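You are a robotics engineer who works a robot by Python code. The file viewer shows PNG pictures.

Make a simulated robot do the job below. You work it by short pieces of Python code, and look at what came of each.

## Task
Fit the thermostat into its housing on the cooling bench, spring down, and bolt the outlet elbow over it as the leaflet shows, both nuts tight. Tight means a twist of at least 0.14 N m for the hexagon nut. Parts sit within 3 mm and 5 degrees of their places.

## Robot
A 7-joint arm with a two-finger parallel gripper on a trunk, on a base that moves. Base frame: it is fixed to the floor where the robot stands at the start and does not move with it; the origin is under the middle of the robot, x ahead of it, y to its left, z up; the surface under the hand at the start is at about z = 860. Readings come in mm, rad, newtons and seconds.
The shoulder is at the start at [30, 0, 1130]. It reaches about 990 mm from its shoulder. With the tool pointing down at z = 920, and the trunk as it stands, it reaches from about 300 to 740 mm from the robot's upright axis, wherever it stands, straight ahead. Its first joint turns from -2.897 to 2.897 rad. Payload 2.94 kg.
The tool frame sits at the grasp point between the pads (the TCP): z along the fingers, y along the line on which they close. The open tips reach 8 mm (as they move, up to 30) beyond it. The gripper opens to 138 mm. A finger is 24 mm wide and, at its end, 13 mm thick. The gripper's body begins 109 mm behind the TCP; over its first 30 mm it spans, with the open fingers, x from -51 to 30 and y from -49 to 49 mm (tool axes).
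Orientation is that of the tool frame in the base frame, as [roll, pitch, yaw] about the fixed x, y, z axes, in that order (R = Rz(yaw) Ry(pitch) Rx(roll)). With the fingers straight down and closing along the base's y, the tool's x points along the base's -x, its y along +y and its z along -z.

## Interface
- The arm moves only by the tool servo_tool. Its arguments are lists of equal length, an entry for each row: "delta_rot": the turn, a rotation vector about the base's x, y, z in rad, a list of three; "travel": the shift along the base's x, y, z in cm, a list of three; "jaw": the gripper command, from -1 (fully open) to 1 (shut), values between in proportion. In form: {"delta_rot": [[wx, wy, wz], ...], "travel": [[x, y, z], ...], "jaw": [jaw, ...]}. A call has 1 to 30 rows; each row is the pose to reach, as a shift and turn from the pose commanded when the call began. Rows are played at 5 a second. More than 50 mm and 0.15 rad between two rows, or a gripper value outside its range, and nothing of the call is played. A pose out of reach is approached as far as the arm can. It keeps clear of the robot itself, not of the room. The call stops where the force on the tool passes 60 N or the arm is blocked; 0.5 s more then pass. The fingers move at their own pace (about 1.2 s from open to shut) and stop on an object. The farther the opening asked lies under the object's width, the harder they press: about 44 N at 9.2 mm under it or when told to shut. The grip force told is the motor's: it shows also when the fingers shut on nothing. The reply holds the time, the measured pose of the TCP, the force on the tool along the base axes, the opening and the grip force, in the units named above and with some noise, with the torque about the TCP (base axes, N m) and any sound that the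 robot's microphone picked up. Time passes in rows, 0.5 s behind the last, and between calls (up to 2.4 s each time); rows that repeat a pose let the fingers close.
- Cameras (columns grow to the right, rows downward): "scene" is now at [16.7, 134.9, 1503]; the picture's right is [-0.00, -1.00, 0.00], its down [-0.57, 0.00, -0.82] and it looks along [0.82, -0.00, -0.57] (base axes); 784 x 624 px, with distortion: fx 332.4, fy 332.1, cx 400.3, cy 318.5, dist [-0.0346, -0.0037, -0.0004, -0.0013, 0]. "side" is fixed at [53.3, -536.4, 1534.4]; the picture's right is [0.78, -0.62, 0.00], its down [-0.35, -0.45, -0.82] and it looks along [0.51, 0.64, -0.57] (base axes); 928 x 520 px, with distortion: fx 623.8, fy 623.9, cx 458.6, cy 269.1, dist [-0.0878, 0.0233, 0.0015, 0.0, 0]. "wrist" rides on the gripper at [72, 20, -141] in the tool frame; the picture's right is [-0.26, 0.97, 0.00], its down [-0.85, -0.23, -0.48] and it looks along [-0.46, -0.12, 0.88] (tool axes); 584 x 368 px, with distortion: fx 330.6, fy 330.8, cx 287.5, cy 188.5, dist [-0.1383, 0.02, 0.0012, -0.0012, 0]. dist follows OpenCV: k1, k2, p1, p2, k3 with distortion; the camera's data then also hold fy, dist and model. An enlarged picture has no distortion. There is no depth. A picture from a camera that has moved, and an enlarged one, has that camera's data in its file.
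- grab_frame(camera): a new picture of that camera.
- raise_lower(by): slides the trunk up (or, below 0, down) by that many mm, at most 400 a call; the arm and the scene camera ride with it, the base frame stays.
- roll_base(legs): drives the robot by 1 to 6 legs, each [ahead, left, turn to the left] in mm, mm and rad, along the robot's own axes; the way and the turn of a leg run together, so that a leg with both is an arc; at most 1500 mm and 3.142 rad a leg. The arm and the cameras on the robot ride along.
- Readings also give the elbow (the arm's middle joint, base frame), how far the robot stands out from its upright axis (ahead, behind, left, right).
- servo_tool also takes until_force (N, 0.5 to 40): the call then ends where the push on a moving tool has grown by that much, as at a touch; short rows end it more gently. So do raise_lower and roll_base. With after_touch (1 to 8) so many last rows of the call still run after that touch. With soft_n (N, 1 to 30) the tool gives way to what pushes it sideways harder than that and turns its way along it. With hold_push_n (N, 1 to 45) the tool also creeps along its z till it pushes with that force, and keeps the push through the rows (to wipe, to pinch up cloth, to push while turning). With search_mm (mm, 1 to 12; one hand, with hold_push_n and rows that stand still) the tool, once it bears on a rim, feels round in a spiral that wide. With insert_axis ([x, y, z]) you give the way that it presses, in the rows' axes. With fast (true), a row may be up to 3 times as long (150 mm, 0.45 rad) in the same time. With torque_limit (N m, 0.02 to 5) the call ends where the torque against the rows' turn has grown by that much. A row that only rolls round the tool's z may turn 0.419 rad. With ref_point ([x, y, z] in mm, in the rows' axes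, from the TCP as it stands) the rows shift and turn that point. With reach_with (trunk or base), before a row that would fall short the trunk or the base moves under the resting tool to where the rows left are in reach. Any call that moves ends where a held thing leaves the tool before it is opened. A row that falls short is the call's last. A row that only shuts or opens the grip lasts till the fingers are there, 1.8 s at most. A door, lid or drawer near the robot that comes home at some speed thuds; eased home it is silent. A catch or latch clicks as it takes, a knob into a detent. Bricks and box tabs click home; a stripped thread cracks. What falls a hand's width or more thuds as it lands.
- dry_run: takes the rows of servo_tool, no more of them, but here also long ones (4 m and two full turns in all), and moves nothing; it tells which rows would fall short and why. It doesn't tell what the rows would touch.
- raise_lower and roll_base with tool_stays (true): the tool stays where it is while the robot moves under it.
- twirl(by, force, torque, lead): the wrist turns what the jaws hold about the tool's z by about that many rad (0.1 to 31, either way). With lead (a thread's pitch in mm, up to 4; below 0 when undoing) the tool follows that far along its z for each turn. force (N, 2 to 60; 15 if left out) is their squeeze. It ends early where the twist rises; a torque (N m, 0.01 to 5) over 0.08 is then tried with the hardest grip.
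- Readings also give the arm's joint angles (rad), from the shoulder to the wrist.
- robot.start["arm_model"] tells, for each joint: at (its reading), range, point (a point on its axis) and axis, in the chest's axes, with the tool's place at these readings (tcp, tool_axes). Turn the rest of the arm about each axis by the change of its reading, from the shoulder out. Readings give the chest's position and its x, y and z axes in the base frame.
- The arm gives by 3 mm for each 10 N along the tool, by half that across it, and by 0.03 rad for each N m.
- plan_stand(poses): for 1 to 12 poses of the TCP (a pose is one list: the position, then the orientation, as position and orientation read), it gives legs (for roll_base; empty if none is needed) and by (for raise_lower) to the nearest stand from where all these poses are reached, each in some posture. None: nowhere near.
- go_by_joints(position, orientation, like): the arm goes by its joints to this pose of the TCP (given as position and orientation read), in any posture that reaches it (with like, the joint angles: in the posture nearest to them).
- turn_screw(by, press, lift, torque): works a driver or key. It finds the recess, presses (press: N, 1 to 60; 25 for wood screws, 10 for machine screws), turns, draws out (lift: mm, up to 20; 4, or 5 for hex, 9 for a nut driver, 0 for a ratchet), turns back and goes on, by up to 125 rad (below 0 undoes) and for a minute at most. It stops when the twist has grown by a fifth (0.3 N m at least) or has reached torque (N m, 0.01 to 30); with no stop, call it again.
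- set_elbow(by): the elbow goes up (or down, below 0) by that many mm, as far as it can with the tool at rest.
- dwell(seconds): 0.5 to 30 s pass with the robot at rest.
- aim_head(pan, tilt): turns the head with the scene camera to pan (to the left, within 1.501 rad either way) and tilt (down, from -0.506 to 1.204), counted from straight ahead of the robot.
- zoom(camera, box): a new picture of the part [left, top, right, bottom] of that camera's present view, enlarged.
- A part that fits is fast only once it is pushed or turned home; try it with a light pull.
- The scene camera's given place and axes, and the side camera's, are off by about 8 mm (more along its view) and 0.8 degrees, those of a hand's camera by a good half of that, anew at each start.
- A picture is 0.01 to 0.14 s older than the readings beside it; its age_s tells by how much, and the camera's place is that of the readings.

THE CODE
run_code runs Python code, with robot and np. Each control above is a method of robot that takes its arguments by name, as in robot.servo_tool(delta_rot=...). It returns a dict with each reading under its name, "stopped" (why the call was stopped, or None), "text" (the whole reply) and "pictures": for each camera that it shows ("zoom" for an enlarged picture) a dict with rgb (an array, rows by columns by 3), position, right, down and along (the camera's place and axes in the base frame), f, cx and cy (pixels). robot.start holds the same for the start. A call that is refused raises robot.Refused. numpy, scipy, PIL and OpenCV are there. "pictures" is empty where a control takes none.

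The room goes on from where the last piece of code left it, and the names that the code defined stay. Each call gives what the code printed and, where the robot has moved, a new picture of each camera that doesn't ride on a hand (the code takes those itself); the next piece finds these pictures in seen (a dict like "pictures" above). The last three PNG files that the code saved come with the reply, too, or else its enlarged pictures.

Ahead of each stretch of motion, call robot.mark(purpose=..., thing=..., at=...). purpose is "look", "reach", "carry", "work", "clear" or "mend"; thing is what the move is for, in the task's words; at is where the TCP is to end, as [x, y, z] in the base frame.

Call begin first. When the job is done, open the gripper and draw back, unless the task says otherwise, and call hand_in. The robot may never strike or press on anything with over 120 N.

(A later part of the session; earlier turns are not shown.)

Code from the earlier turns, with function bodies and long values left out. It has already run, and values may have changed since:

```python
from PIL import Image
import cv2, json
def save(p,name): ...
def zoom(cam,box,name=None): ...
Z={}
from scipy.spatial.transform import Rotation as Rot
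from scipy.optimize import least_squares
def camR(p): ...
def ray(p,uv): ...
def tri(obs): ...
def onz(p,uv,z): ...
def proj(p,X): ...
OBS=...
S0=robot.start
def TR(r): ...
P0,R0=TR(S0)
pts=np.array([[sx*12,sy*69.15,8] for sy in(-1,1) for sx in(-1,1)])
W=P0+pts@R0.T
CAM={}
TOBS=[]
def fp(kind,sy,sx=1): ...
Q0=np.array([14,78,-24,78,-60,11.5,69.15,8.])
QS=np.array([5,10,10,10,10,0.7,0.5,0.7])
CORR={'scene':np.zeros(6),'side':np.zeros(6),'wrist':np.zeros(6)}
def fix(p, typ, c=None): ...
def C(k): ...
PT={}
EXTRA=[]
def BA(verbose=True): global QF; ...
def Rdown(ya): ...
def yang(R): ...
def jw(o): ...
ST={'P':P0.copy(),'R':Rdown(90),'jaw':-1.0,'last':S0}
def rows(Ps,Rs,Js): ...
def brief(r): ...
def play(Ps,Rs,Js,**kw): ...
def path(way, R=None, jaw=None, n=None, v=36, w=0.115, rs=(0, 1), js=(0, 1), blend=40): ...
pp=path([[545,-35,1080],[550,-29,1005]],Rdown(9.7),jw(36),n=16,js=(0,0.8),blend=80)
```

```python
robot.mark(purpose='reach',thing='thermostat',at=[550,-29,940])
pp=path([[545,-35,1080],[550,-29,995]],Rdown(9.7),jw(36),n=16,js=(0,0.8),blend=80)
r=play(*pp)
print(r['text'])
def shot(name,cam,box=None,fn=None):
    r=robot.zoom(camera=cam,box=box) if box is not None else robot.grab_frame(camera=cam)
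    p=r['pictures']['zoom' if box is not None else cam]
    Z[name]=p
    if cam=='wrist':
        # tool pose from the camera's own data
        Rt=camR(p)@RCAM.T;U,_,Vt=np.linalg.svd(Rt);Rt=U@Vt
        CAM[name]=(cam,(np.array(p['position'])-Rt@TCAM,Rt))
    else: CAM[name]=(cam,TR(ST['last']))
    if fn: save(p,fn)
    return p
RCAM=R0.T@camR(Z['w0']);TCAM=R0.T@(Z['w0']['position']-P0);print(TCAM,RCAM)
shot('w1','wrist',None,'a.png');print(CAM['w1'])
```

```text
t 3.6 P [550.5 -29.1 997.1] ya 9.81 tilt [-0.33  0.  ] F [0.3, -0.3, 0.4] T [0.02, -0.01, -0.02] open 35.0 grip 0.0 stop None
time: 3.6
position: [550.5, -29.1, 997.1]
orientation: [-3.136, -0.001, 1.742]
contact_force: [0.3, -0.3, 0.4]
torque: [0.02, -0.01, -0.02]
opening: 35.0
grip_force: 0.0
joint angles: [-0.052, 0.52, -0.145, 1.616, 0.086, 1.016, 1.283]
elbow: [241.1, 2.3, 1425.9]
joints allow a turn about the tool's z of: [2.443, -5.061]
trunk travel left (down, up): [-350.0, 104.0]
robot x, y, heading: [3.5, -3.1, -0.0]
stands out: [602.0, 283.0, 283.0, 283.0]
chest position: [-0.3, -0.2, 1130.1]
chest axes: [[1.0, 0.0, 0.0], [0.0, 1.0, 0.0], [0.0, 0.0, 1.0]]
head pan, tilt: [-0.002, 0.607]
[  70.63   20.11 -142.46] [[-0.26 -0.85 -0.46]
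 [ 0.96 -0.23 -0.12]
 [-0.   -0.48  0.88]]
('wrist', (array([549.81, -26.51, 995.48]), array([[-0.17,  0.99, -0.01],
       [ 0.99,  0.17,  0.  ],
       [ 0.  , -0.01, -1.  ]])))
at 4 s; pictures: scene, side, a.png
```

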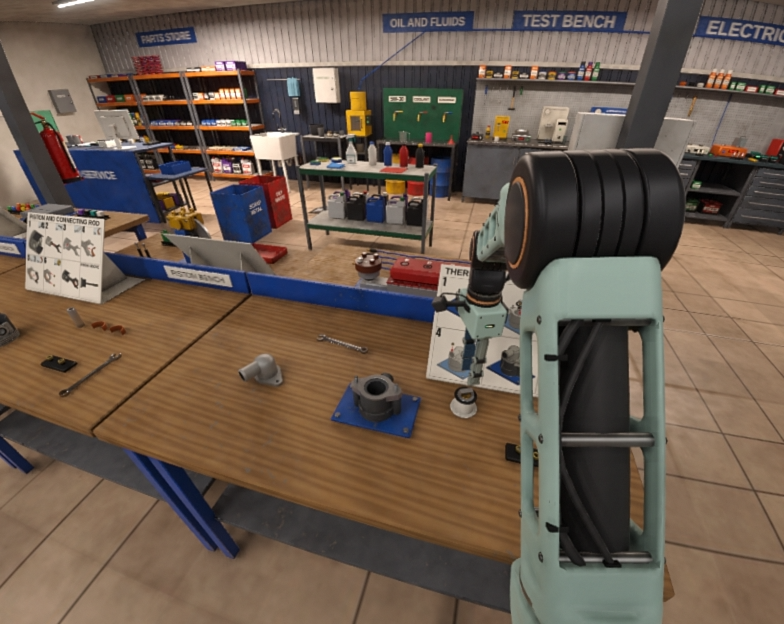

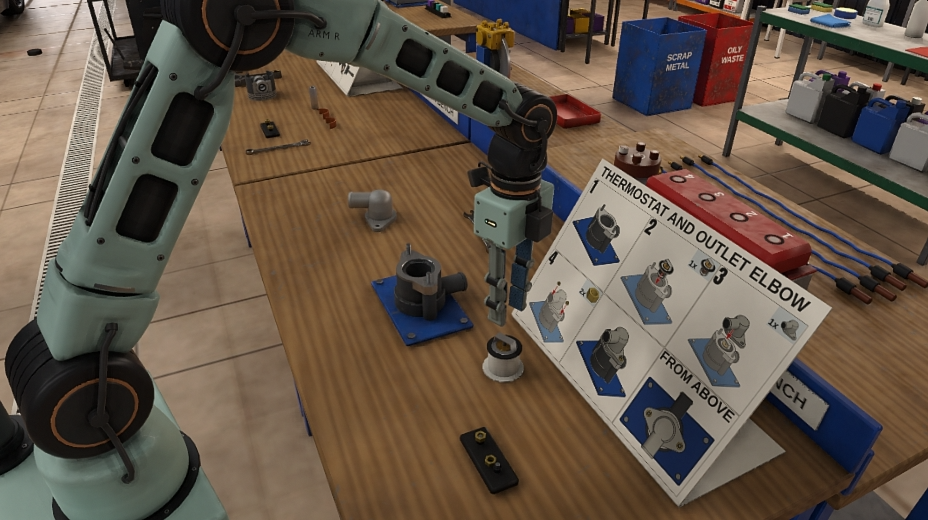

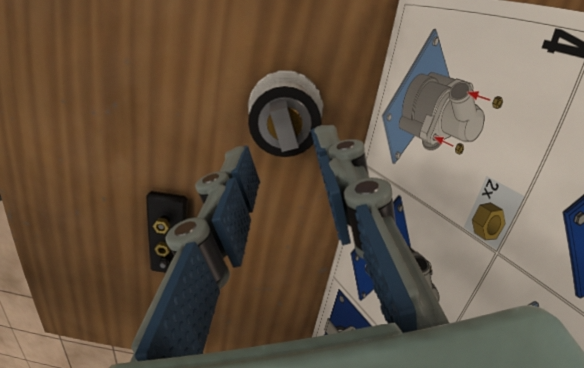

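```python
for i in range(3):
    r=robot.grab_frame(camera='wrist');p=r['pictures']['wrist'];print(r['text'],{k:v for k,v in r.items() if k not in('text','pictures')},p['position'],p['along'].tolist(),p['right'].tolist())
shot('w1_t','wrist',[205,60,385,180],'a.png')
shot('w1_n','wrist',[100,185,240,275],'b.png')
shot('sd1','side',[440,260,580,390],'c.png')
```

```text
taken {'stopped': None, 'taken': ''} [ 558.6   46.1 1138.1] [-0.051, -0.4719, -0.8802] [0.9954, -0.0959, -0.0063]
taken {'stopped': None, 'taken': ''} [ 558.6   46.1 1138.1] [-0.051, -0.4719, -0.8802] [0.9954, -0.0959, -0.0063]
taken {'stopped': None, 'taken': ''} [ 558.6   46.1 1138.1] [-0.051, -0.4719, -0.8802] [0.9954, -0.0959, -0.0063]
at 4 s; pictures: a.png, b.png, c.png
```

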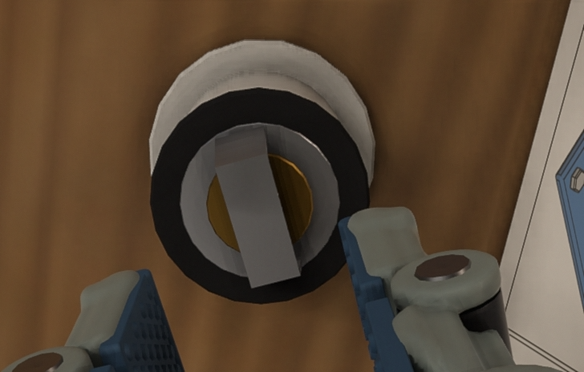

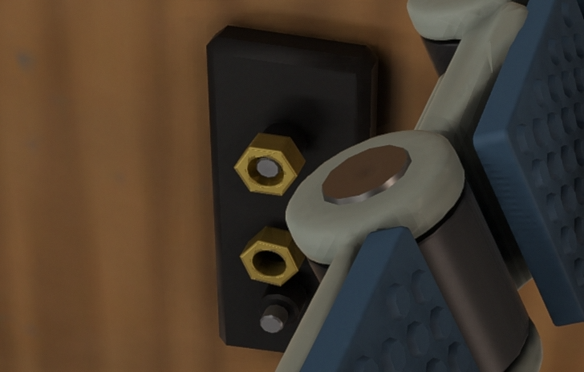

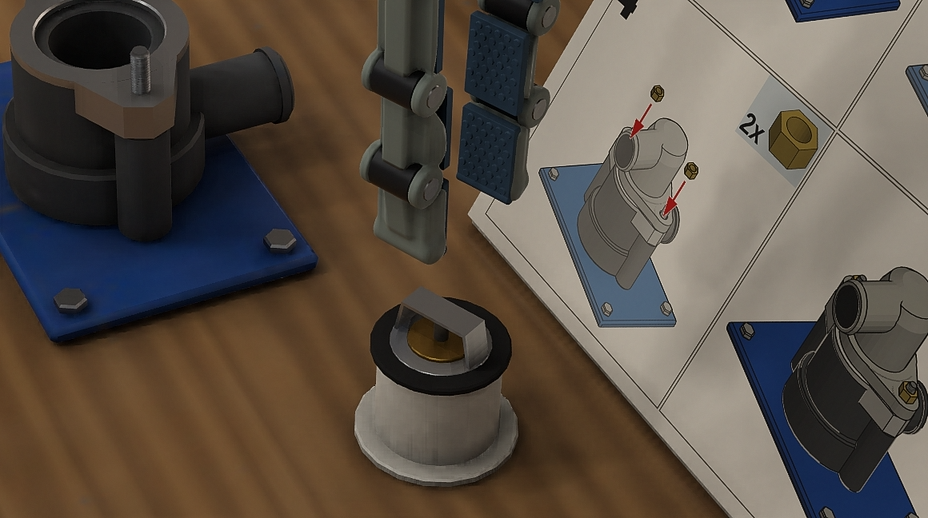

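```python
np.set_printoptions(precision=2,suppress=True,linewidth=160)
a=np.radians(15.24);t=np.arcsin(0.4762)
al=np.array([-np.sin(t)*np.cos(a),-np.sin(t)*np.sin(a),np.cos(t)]);ri=np.array([-np.sin(a),np.cos(a),0]);RCAM=np.c_[ri,np.cross(al,ri),al]
TCAM=np.array([72,19.6,-141.])
def toolof(p):
    Rt=camR(p)@RCAM.T;U,_,Vt=np.linalg.svd(Rt);Rt=U@Vt
    return np.array(p['position'])-Rt@TCAM,Rt
T0=toolof(Z['w0'])
for k in CAM:
    if CAM[k][0]=='wrist': CAM[k]=('wrist',toolof(Z[k]))
    elif k!='sd1': CAM[k]=(CAM[k][0],T0)
CAM['sd1']=('side',CAM['w1'][1])
print(T0,CAM['w1'])
OBS['br1'].append(('w1_t',(268,154)));OBS['br2'].append(('w1_t',(217,165)));OBS['br3'].append(('w1_t',(300,275)));OBS['br4'].append(('w1_t',(251,287)))
OBS['nutA'].append(('w1_n',(266,165)));OBS['nutB'].append(('w1_n',(267,264)));OBS['peg'].append(('w1_n',(274,319)))
BA()
def intool(k,uv,axis=0,val=0):
    P,R=CAM[k][1];o,d=ray(C(k),uv);o=R.T@(o-P);d=R.T@d;return o+d*(val-o[axis])/d[axis]
print('tips',intool('w1_t',(341,222),0,11.8),intool('w1_t',(150,271),0,11.8))
print('pin',intool('w1_t',(443,268),0,QF[0]),intool('w1_n',(366,174),0,QF[0]))
```

```text
(array([ 397.54, -200.45, 1229.29]), array([[-1., -0., -0.],
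       [-0.,  1., -0.],
       [ 0., -0., -1.]])) ('wrist', (array([550.6 , -27.85, 996.97]), array([[-0.17,  0.99, -0.01],
       [ 0.99,  0.17,  0.  ],
       [ 0.  , -0.01, -1.  ]])))
scene [5.87 2.4  1.12] [-0.36  0.02 -0.39]
side [-1.14  1.18  0.8 ] [0.1  0.32 0.24]
wrist [ 1.05  3.22 -0.69] [ 0.31  0.2  -0.32]
fingers [ 13.13  82.87 -28.47  84.19 -68.17  11.77  69.49   8.08]
studL [554.35 227.23 959.65] +- [0.88 1.06 1.71]
studR [530.47 135.8  959.65] +- [0.77 0.86 1.7 ]
boltNL [518.46 273.66 871.96] +- [0.93 1.16 1.83]
boltNR [476.33 114.28 871.95] +- [0.76 0.83 1.82]
boltFR [567.65  90.67 871.95] +- [0.84 0.83 1.83]
nutA [ 421.93 -122.    885.39] +- [0.74 0.57 1.35]
nutB [ 410.19 -156.05  878.36] +- [0.77 0.59 1.38]
peg [ 409.29 -170.98  882.77] +- [0.77 0.59 1.37]
eh [624.91 446.49 870.26] +- [1.69 2.04 2.8 ]
br1 [553.29 -11.76 920.19] +- [0.47 0.56 1.62]
br2 [541.73 -13.2  919.91] +- [0.48 0.56 1.58]
br3 [558.41 -41.01 920.87] +- [0.47 0.57 1.58]
br4 [546.66 -42.9  920.45] +- [0.48 0.56 1.54]
big res [('tool', 'sc_g', [-3.7, -2.5])]
G 0.15750527776292897 0.0004035293669773426
tips [11.8  18.44 28.73] [ 11.8  -17.75  28.47]
pin [13.13 31.64 -7.  ] [ 13.13 -32.91 -46.67]
at 4 s; pictures: none, as the robot has not moved
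```

```python
from scipy.ndimage import map_coordinates, gaussian_filter
def circ(c,r,n=72,a0=0,a1=360,N=None):
    a=np.radians(np.linspace(a0,a1,n));u=np.array([1.,0,0]);v=np.array([0,1.,0])
    if N is not None:
        N=np.array(N)/np.linalg.norm(N);u=u-N*(u@N);u/=np.linalg.norm(u);v=np.cross(N,u)
    return np.array(c)+r*(np.outer(np.cos(a),u)+np.outer(np.sin(a),v))
def overlay(k,curves,fn,scale=1,gain=1.0,crop=None):
    im=np.clip(Z[k]['rgb'].astype(float)*gain,0,255).astype(np.uint8)
    im=cv2.resize(im,None,fx=scale,fy=scale,interpolation=cv2.INTER_CUBIC);cols=[(255,0,0),(0,255,0),(0,255,255),(255,255,0),(255,0,255)]
    for i,cv in enumerate(curves):
        uv=(proj(C(k),cv)+.5)*scale-.5
        for p in uv: cv2.circle(im,(int(p[0]*16),int(p[1]*16)),16,cols[i%5],-1,cv2.LINE_AA,4)
    if crop is not None: im=im[crop[1]*scale:crop[3]*scale,crop[0]*scale:crop[2]*scale]
    Image.fromarray(im).save(fn)
def fitcirc(obs,x0,fixr=None,fixz=None):
    def res(x):
        r=[]
        for k,uvs in obs:
            cv=proj(C(k),circ(x[:3],x[3],720))
            cc=cv.mean(0)
            for uv in uvs:
                d=np.linalg.norm(cv-uv,axis=1);i=np.argmin(d[:-1]);t=cv[i+1]-cv[i];n=np.array([t[1],-t[0]])/np.linalg.norm(t)
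                r.append((np.array(uv)-cv[i])@n)
        if fixr: r.append((x[3]-fixr)*50)
        if fixz: r.append((x[2]-fixz)*50)
        return r
    s=least_squares(res,x0,diff_step=1e-4,loss='soft_l1');print('circle',s.x,'rms',np.sqrt(np.mean(s.fun**2)));return s.x
g=fitcirc([('w1_t',[(151,195),(258,88),(180,122),(335,117),(262,304),(185,275),(368,185)]),('sd_t',[(347,180),(571,182),(480,106),(545,131),(368,136)]),('sc_t',[(144,135),(271,150),(205,95)])],[550,-27,905,27])
hc=(PT['studL']+PT['studR'])/2
h=fitcirc([('sc_h',[(289,247),(446,247),(370,184),(366,309)]),('sd_h',[(353,164),(499,166),(425,122),(425,206)]),('w_h',[(374,230),(500,190),(465,159),(410,273)])],[hc[0],hc[1],940,28])
print(hc,np.linalg.norm(PT['studL']-PT['studR']),np.degrees(np.arctan2(*(PT['studL']-PT['studR'])[1::-1])))
overlay('sd_t',[circ(g[:3],g[3])],'a.png',gain=1.5)
overlay('sc_h',[circ(h[:3],h[3]),circ(h[:3]-[0,0,4],h[3]-1),circ(h[:3]-[0,0,4],22)],'b.png',2,gain=1.6,crop=(190,140,560,350))
overlay('sd_h',[circ(h[:3],h[3]),circ(h[:3]-[0,0,4],h[3]-1),circ(h[:3]-[0,0,4],22)],'c.png',3,gain=1.8,crop=(310,40,550,290))
```

```text
circle [549.92 -27.08 904.72  26.89] rms 1.3461681567152608
circle [543.46 182.72 938.89  28.53] rms 2.286853187411928
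[542.41 181.52 959.65] 94.49795237682522 75.36171205728196
at 4 s; pictures: a.png, b.png, c.png
```

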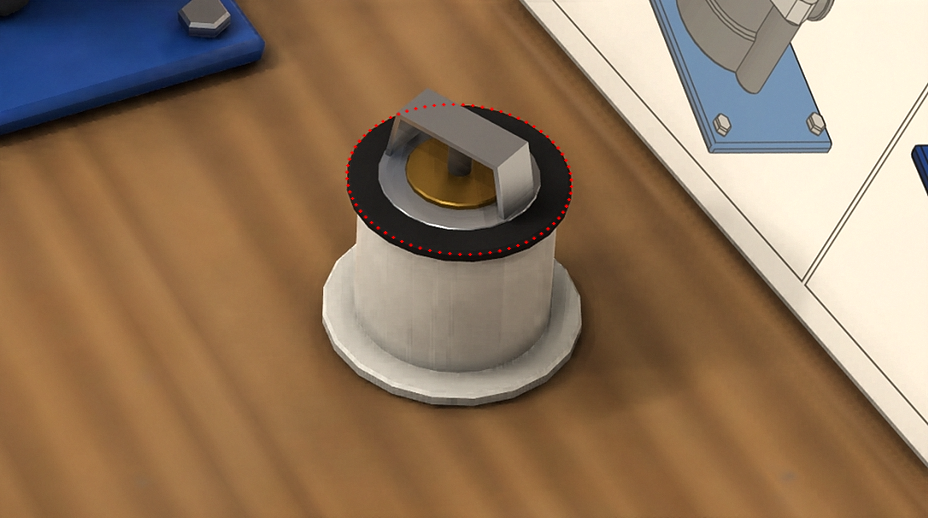

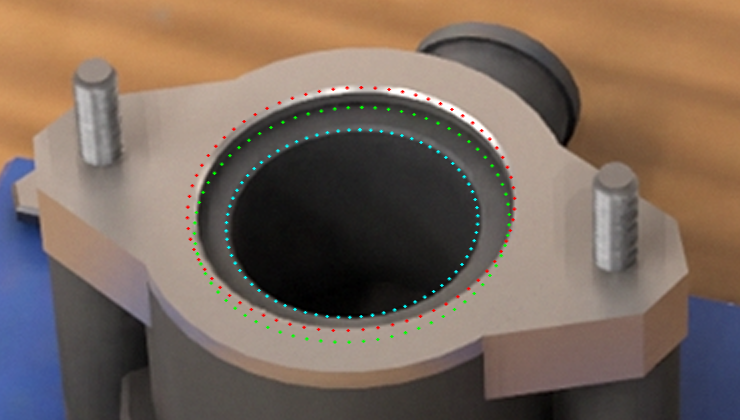

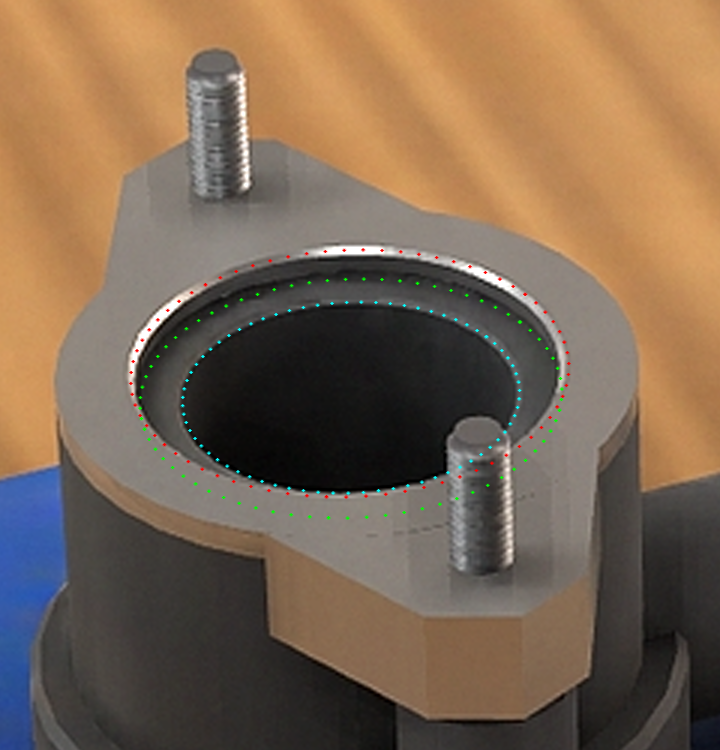

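```python
def now():
    p=robot.grab_frame(camera='wrist')['pictures']['wrist'];return toolof(p)
def sync():
    ST['P'],ST['R']=now();print('actual',ST['P'],'ya %.2f'%yang(ST['R']),'tilt',np.degrees(ST['R'][:2,2]))
sync()
Ps,Rs,Js=path([[550,-27.2,939.5]],Rdown(9.65),jw(26),n=6)
r=play(Ps,Rs,Js);print(now()[0])
r=play([Ps[-1]]*3,[Rs[-1]]*3,[jw(14),jw(5),jw(5)])
print(now()[0])
shot('w2','wrist',[190,80,390,215],'a.png');shot('sd2','side',[450,300,560,390],'b.png')
```

```text
actual [550.6  -27.85 996.97] ya 9.74 tilt [-0.35  0.13]
t 5.5 P [549.3 -28.1 939.1] ya 9.69 tilt [0.14 0.08] F [0.5, -1.0, -1.2] T [-0.04, 0.01, 0.01] open 26.4 grip 0.1 stop None
[551.43 -28.34 939.25]
t 6.6 P [549.3 -28.1 939. ] ya 9.69 tilt [0.25 0.1 ] F [0.8, 0.2, -0.7] T [0.0, 0.01, 0.0] open 11.9 grip 27.9 stop None
[551.39 -28.33 939.24]
at 7 s; pictures: scene, side, a.png, b.png
```

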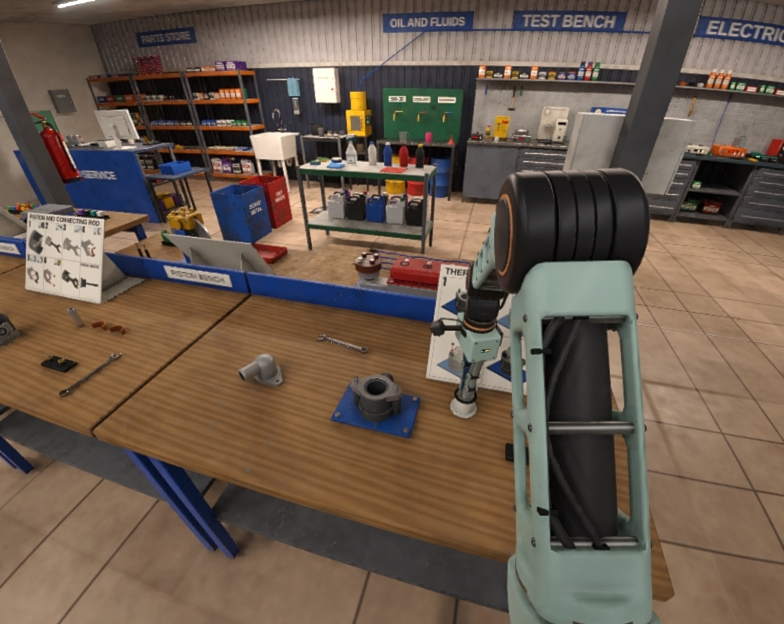

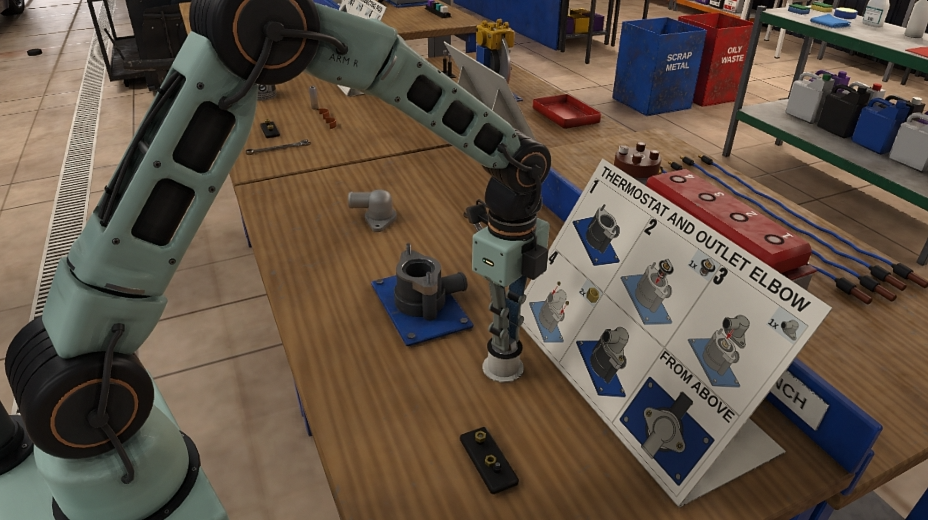

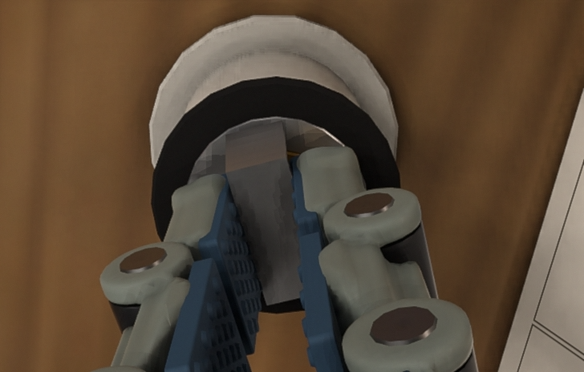

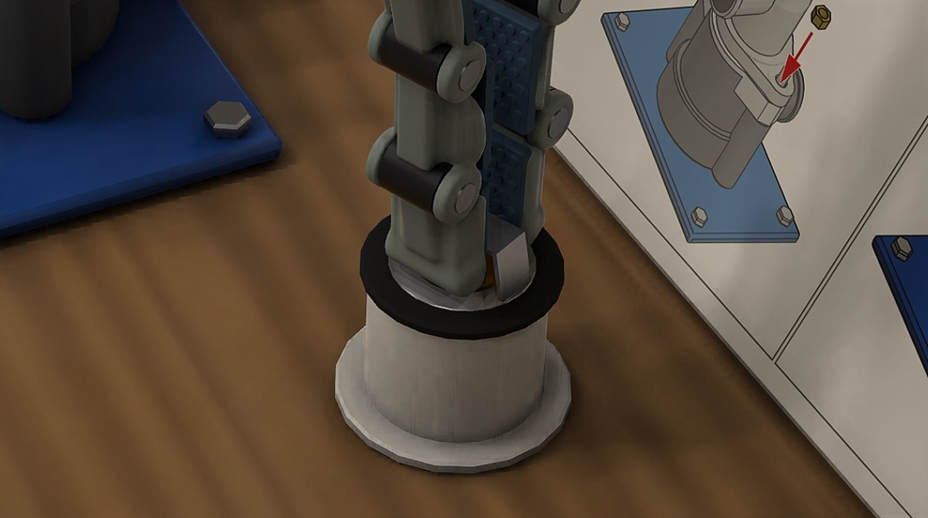

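```python
CAM['sd2']=('side',CAM['w2'][1])
print('tips',intool('w2',(295,160),0,11.8),intool('w2',(226,180),0,11.8))
pd1=intool('w2',(369,205),0,QF[0]);pd2=intool('w2',(143,259),0,QF[0]);pm=intool('w2',(404,325),0,QF[0]);print('pins',pd1,pd2,pm)
g2=fitcirc([('w2',[(153,190),(165,140),(210,94),(275,77),(340,98),(385,145),(399,180),(285,312)])],[550,-27,905,27],fixr=26.9)
P,R=CAM['w2'][1];print('in tool',R.T@(g2[:3]-P))
print('cup base w1',fitcirc([('w1_t',[(149,150),(160,100),(210,52),(262,40),(310,50),(355,88),(375,150)]),('sd_t',[(323,310),(581,310),(345,258),(565,265)])],[550,-27,868,32]))
print('cup base w2',fitcirc([('w2',[(149,130),(160,88),(210,33),(265,15),(325,26),(375,65),(398,130)]),('sd2',[(335,385),(571,385),(350,338),(555,340)])],[550,-27,868,32]))
# side view of pins: predicted from camera-derived pose and from the reading
for nm,(P,R) in [('cam',CAM['w2'][1]),('read',TR(ST['last']))]:
    print(nm,proj(C('sd2'),[P+R@np.array([-13.13,-20.2,-7.0]),P+R@np.array([-13.13,20.2,-7.0]),P+R@np.array([-13.13,-21.3,-46.7])]))
for nm,(P,R) in [('cam',CAM['w1'][1]),('read',(np.array([550.5,-29.1,997.1]),CAM['w1'][1][1]))]:
    print(nm,proj(C('sd1'),[P+R@np.array([-13.13,-31.6,-7.0]),P+R@np.array([-13.13,31.6,-7.0]),P+R@np.array([-13.13,-32.9,-46.7])]))
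```

```text
tips [11.8   6.98 26.52] [11.8  -7.33 25.01]
pins [13.13 19.39 -8.42] [ 13.13 -19.57  -7.87] [ 13.13  20.35 -48.26]
circle [551.13 -28.1  903.19  26.9 ] rms 1.4247823422840795
in tool [ 0.28 -0.39 36.05]
circle [549.88 -27.18 862.85  31.89] rms 1.4504660895984929
cup base w1 [549.88 -27.18 862.85  31.89]
circle [550.72 -26.94 864.78  31.38] rms 1.6637131403329153
cup base w2 [550.72 -26.94 864.78  31.38]
cam [[465.61 204.22]
 [561.98 126.72]
 [469.2   82.81]]
read [[458.69 207.95]
 [555.51 130.4 ]
 [462.29  86.6 ]]
cam [[429.26 188.94]
 [537.36 108.89]
 [432.16  97.57]]
read [[431.49 190.5 ]
 [539.61 110.3 ]
 [434.46  99.07]]
at 7 s; pictures: none, as the robot has not moved
```

```python
robot.mark(purpose='carry',thing='thermostat',at=[543,182,973])
sync()
P=ST['P'].copy()
pp=path([[P[0],P[1],1058],[542.8,182,1058],[542.8,182,1028]],Rdown(-14.64),None,n=16,rs=(0.25,0.85),blend=55)
print(np.array(pp[0]))
r=play(*pp);sync()
shot('w3','wrist',[170,20,410,190],'a.png');shot('sd3','side',[360,185,490,305],'b.png');shot('sc3','scene',[325,325,430,415],'c.png')
CAM['sd3']=('side',CAM['w3'][1]);CAM['sc3']=('scene',CAM['w3'][1])
```

```text
actual [551.39 -28.33 939.24] ya 9.78 tilt [0.27 0.02]
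[[ 551.39  -28.33  943.46]
 [ 551.39  -28.33  956.12]
 [ 551.39  -28.33  977.21]
 [ 551.39  -28.33 1002.53]
 [ 551.24  -24.73 1027.47]
 [ 550.65  -10.4  1047.85]
 [ 549.7    12.91 1056.97]
 [ 548.67   38.16 1058.  ]
 [ 547.64   63.45 1058.  ]
 [ 546.61   88.75 1058.  ]
 [ 545.57  114.04 1058.  ]
 [ 544.54  139.33 1057.78]
 [ 543.52  164.46 1055.15]
 [ 542.81  181.75 1044.85]
 [ 542.8   182.   1032.22]
 [ 542.8   182.   1028.  ]]
t 10.1 P [ 540.1  183.  1027.2] ya -14.66 tilt [-0.08 -0.16] F [0.0, 1.3, -1.6] T [0.02, 0.01, 0.02] open 11.9 grip 27.6 stop None
actual [ 541.86  181.44 1027.69] ya -14.55 tilt [-0.07 -0.04]
at 10 s; pictures: scene, side, a.png, b.png, c.png
```

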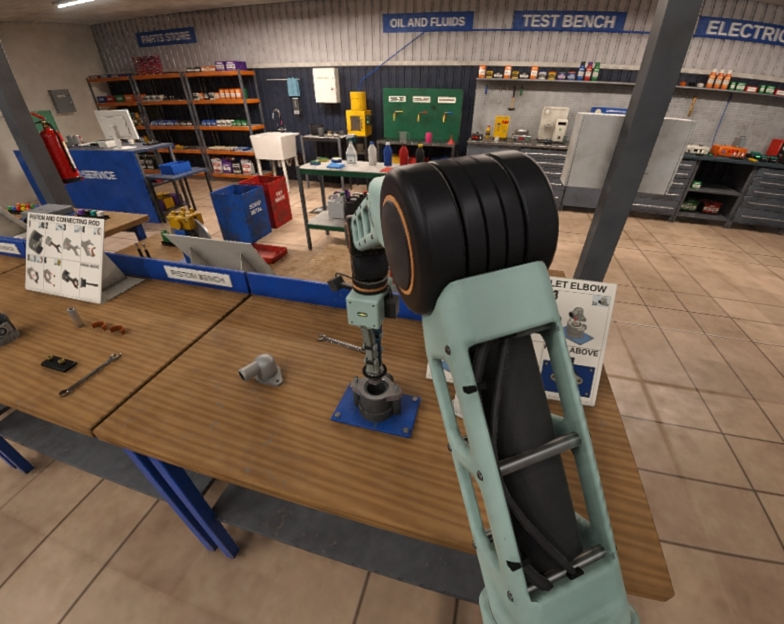

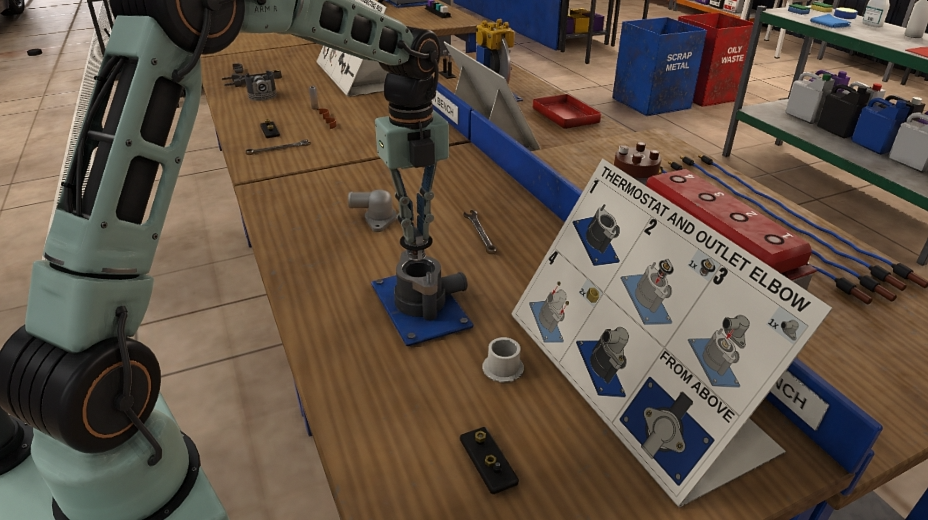

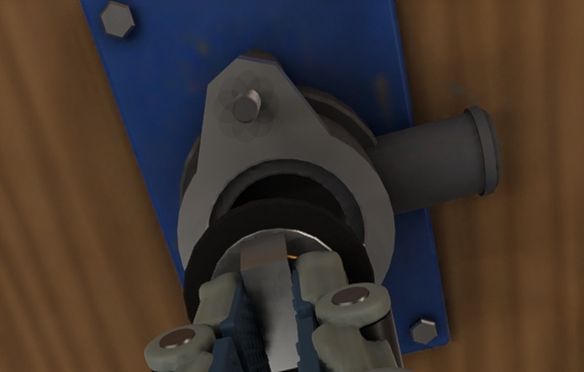

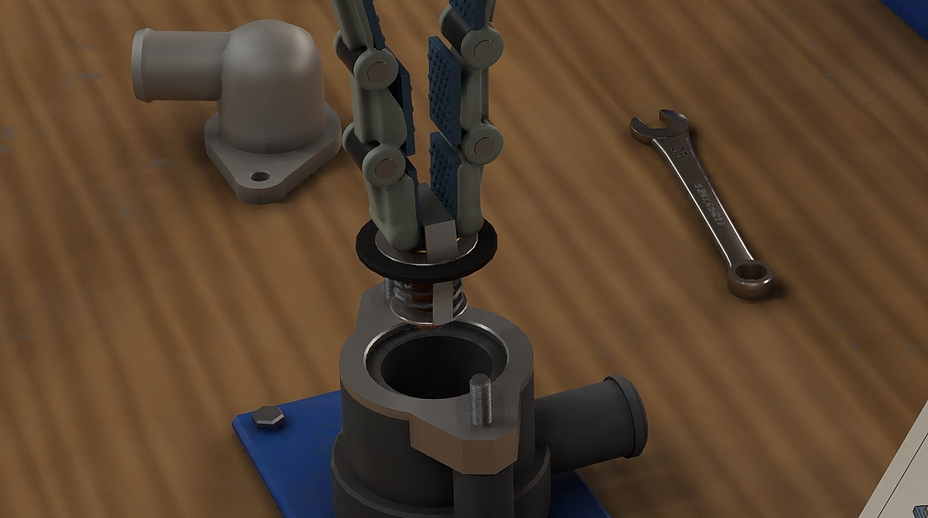

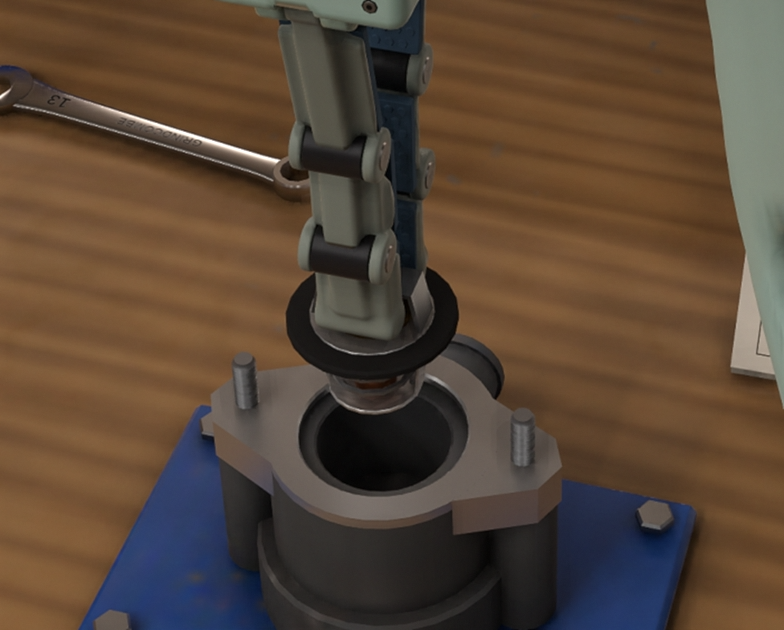

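```python
OBS['studL'].append(('w3',(245,108)));OBS['boltNL'].append(('w3',(117,20)));OBS['boltFR'].append(('w3',(423,332)))
cst=lambda v:(lambda q:np.array(v))
for pic,uv,v in [('w3',(351,295),(13.13,19.5,-8.1)),('w3',(176,338),(13.13,-19.5,-8.1)),('sd3',(384,167),(-13.13,-19.5,-8.1)),('sd3',(484,146),(-13.13,19.5,-8.1)),('sd3',(377,71),(-13.13,-20.4,-48.2)),('sd3',(486,47),(-13.13,20.4,-48.2))]:
    print(pic,uv,proj(C(pic),CAM[pic][1][0]+CAM[pic][1][1]@np.array(v)))
    TOBS.append((pic,uv,cst(v)))
BA()
hc=(PT['studL']+PT['studR'])/2;print(hc,np.linalg.norm(PT['studL']-PT['studR']),np.degrees(np.arctan2(*(PT['studL']-PT['studR'])[1::-1])))
h=fitcirc([('sc3',[(299,435),(468,430),(383,495),(320,473),(445,474)]),('sd3',[(363,360),(509,362),(470,325),(436,401),(385,331)]),('w3',[(210,218),(235,179),(282,158),(330,172),(358,205)])],[hc[0],hc[1],940,28])
g=fitcirc([('w3',[(184,290),(195,250),(230,212),(280,198),(335,215),(365,250),(375,285)]),('sd3',[(356,243),(497,241),(370,220),(487,221)]),('sc3',[(287,316),(459,313),(305,279),(440,277)])],[542,182,993,27])
P,R=CAM['w3'][1];print('rim in tool',R.T@(g[:3]-P))
overlay('w3',[circ(h[:3],h[3]),circ(g[:3],g[3]),circ([hc[0],hc[1],h[2]],41)],'a.png',2,gain=1.6)
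```

```text
w3 (351, 295) [[350.87 295.32]]
w3 (176, 338) [[177.25 337.82]]
sd3 (384, 167) [[388.84 172.61]]
sd3 (484, 146) [[488.03 150.64]]
sd3 (377, 71) [[381.27  75.69]]
sd3 (486, 47) [[487.54  53.56]]
scene [5.4 1.9 3.3] [-0.51  0.14 -0.42]
side [-1.4  -0.1   1.95] [-0.08  0.39  0.33]
wrist [1.61 3.35 0.42] [ 0.39  0.04 -0.33]
fingers [ 12.64  82.82 -27.58  84.1  -67.3   11.71  69.19   8.38]
studL [554.85 226.05 957.76] +- [0.43 0.53 0.73]
studR [530.85 134.79 957.76] +- [0.51 0.55 0.73]
boltNL [518.37 271.85 870.55] +- [0.51 0.73 0.87]
boltNR [476.37 113.1  870.54] +- [0.5  0.58 0.87]
boltFR [567.46  89.29 870.53] +- [0.51 0.51 0.87]
nutA [ 421.65 -122.82  884.52] +- [0.6  0.42 0.88]
nutB [ 409.87 -156.82  877.53] +- [0.63 0.43 0.92]
peg [ 408.98 -171.73  881.96] +- [0.64 0.43 0.92]
eh [625.57 444.94 867.68] +- [1.25 1.58 1.63]
br1 [553.29 -12.74 918.62] +- [0.41 0.37 0.91]
br2 [541.7  -14.17 918.4 ] +- [0.4  0.37 0.88]
br3 [558.37 -42.02 919.36] +- [0.42 0.38 0.9 ]
br4 [546.6  -43.9  918.99] +- [0.42 0.37 0.88]
big res [('tool', 'sc_g', [-3.4, -3.1])]
G 0.3265155335417493 0.0009882274186141969
[542.85 180.42 957.76] 94.36559493193081 75.26364633866622
circle [542.99 180.16 937.89  27.43] rms 1.664390989977444
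circle [541.96 181.92 991.77  26.63] rms 0.9082933134823047
rim in tool [ 0.53  0.01 35.92]
at 10 s; pictures: a.png
```

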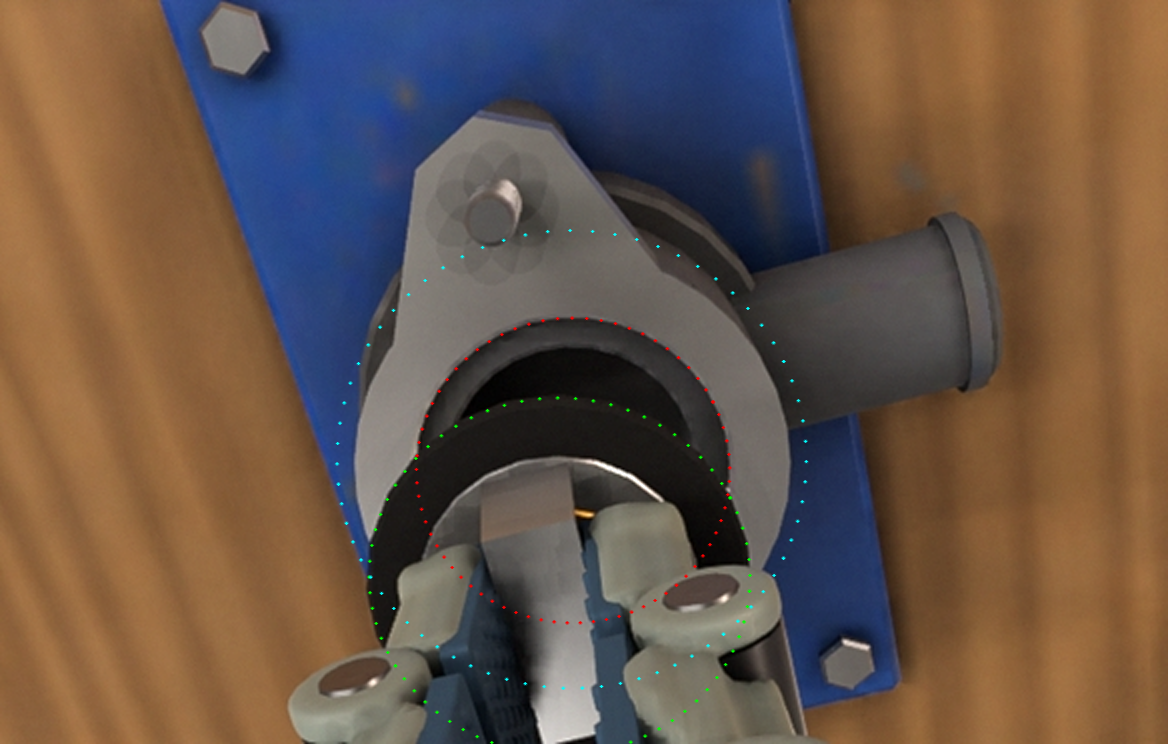

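```python
r=play(*path([[ST['P'][0]+0.95,ST['P'][1]-1.6,980]],Rdown(-14.74),None,n=6));sync()
shot('w4','wrist',[170,20,410,190],'a.png');shot('sd4','side',[360,215,490,305],'b.png');shot('sc4','scene',[335,350,420,415],'c.png')
CAM['sd4']=('side',CAM['w4'][1]);CAM['sc4']=('scene',CAM['w4'][1])
P,R=CAM['w4'][1];gt=np.array([0.53,0.01,35.92]);print(P+R@gt)
overlay('w4',[circ(h[:3],h[3]),circ(P+R@gt,g[3]),circ([hc[0],hc[1],h[2]],37.5),circ(PT['studL'],3.4,20)],'a.png',2,gain=1.6)
```

```text
t 11.6 P [540.  181.2 978.5] ya -14.71 tilt [-0.02  0.06] F [0.4, -0.4, -1.3] T [-0.02, -0.02, -0.02] open 11.9 grip 27.8 stop None
actual [541.75 182.89 977.83] ya -14.66 tilt [-0.03  0.08]
[541.87 183.45 941.91]
at 12 s; pictures: scene, side, b.png, c.png, a.png
```

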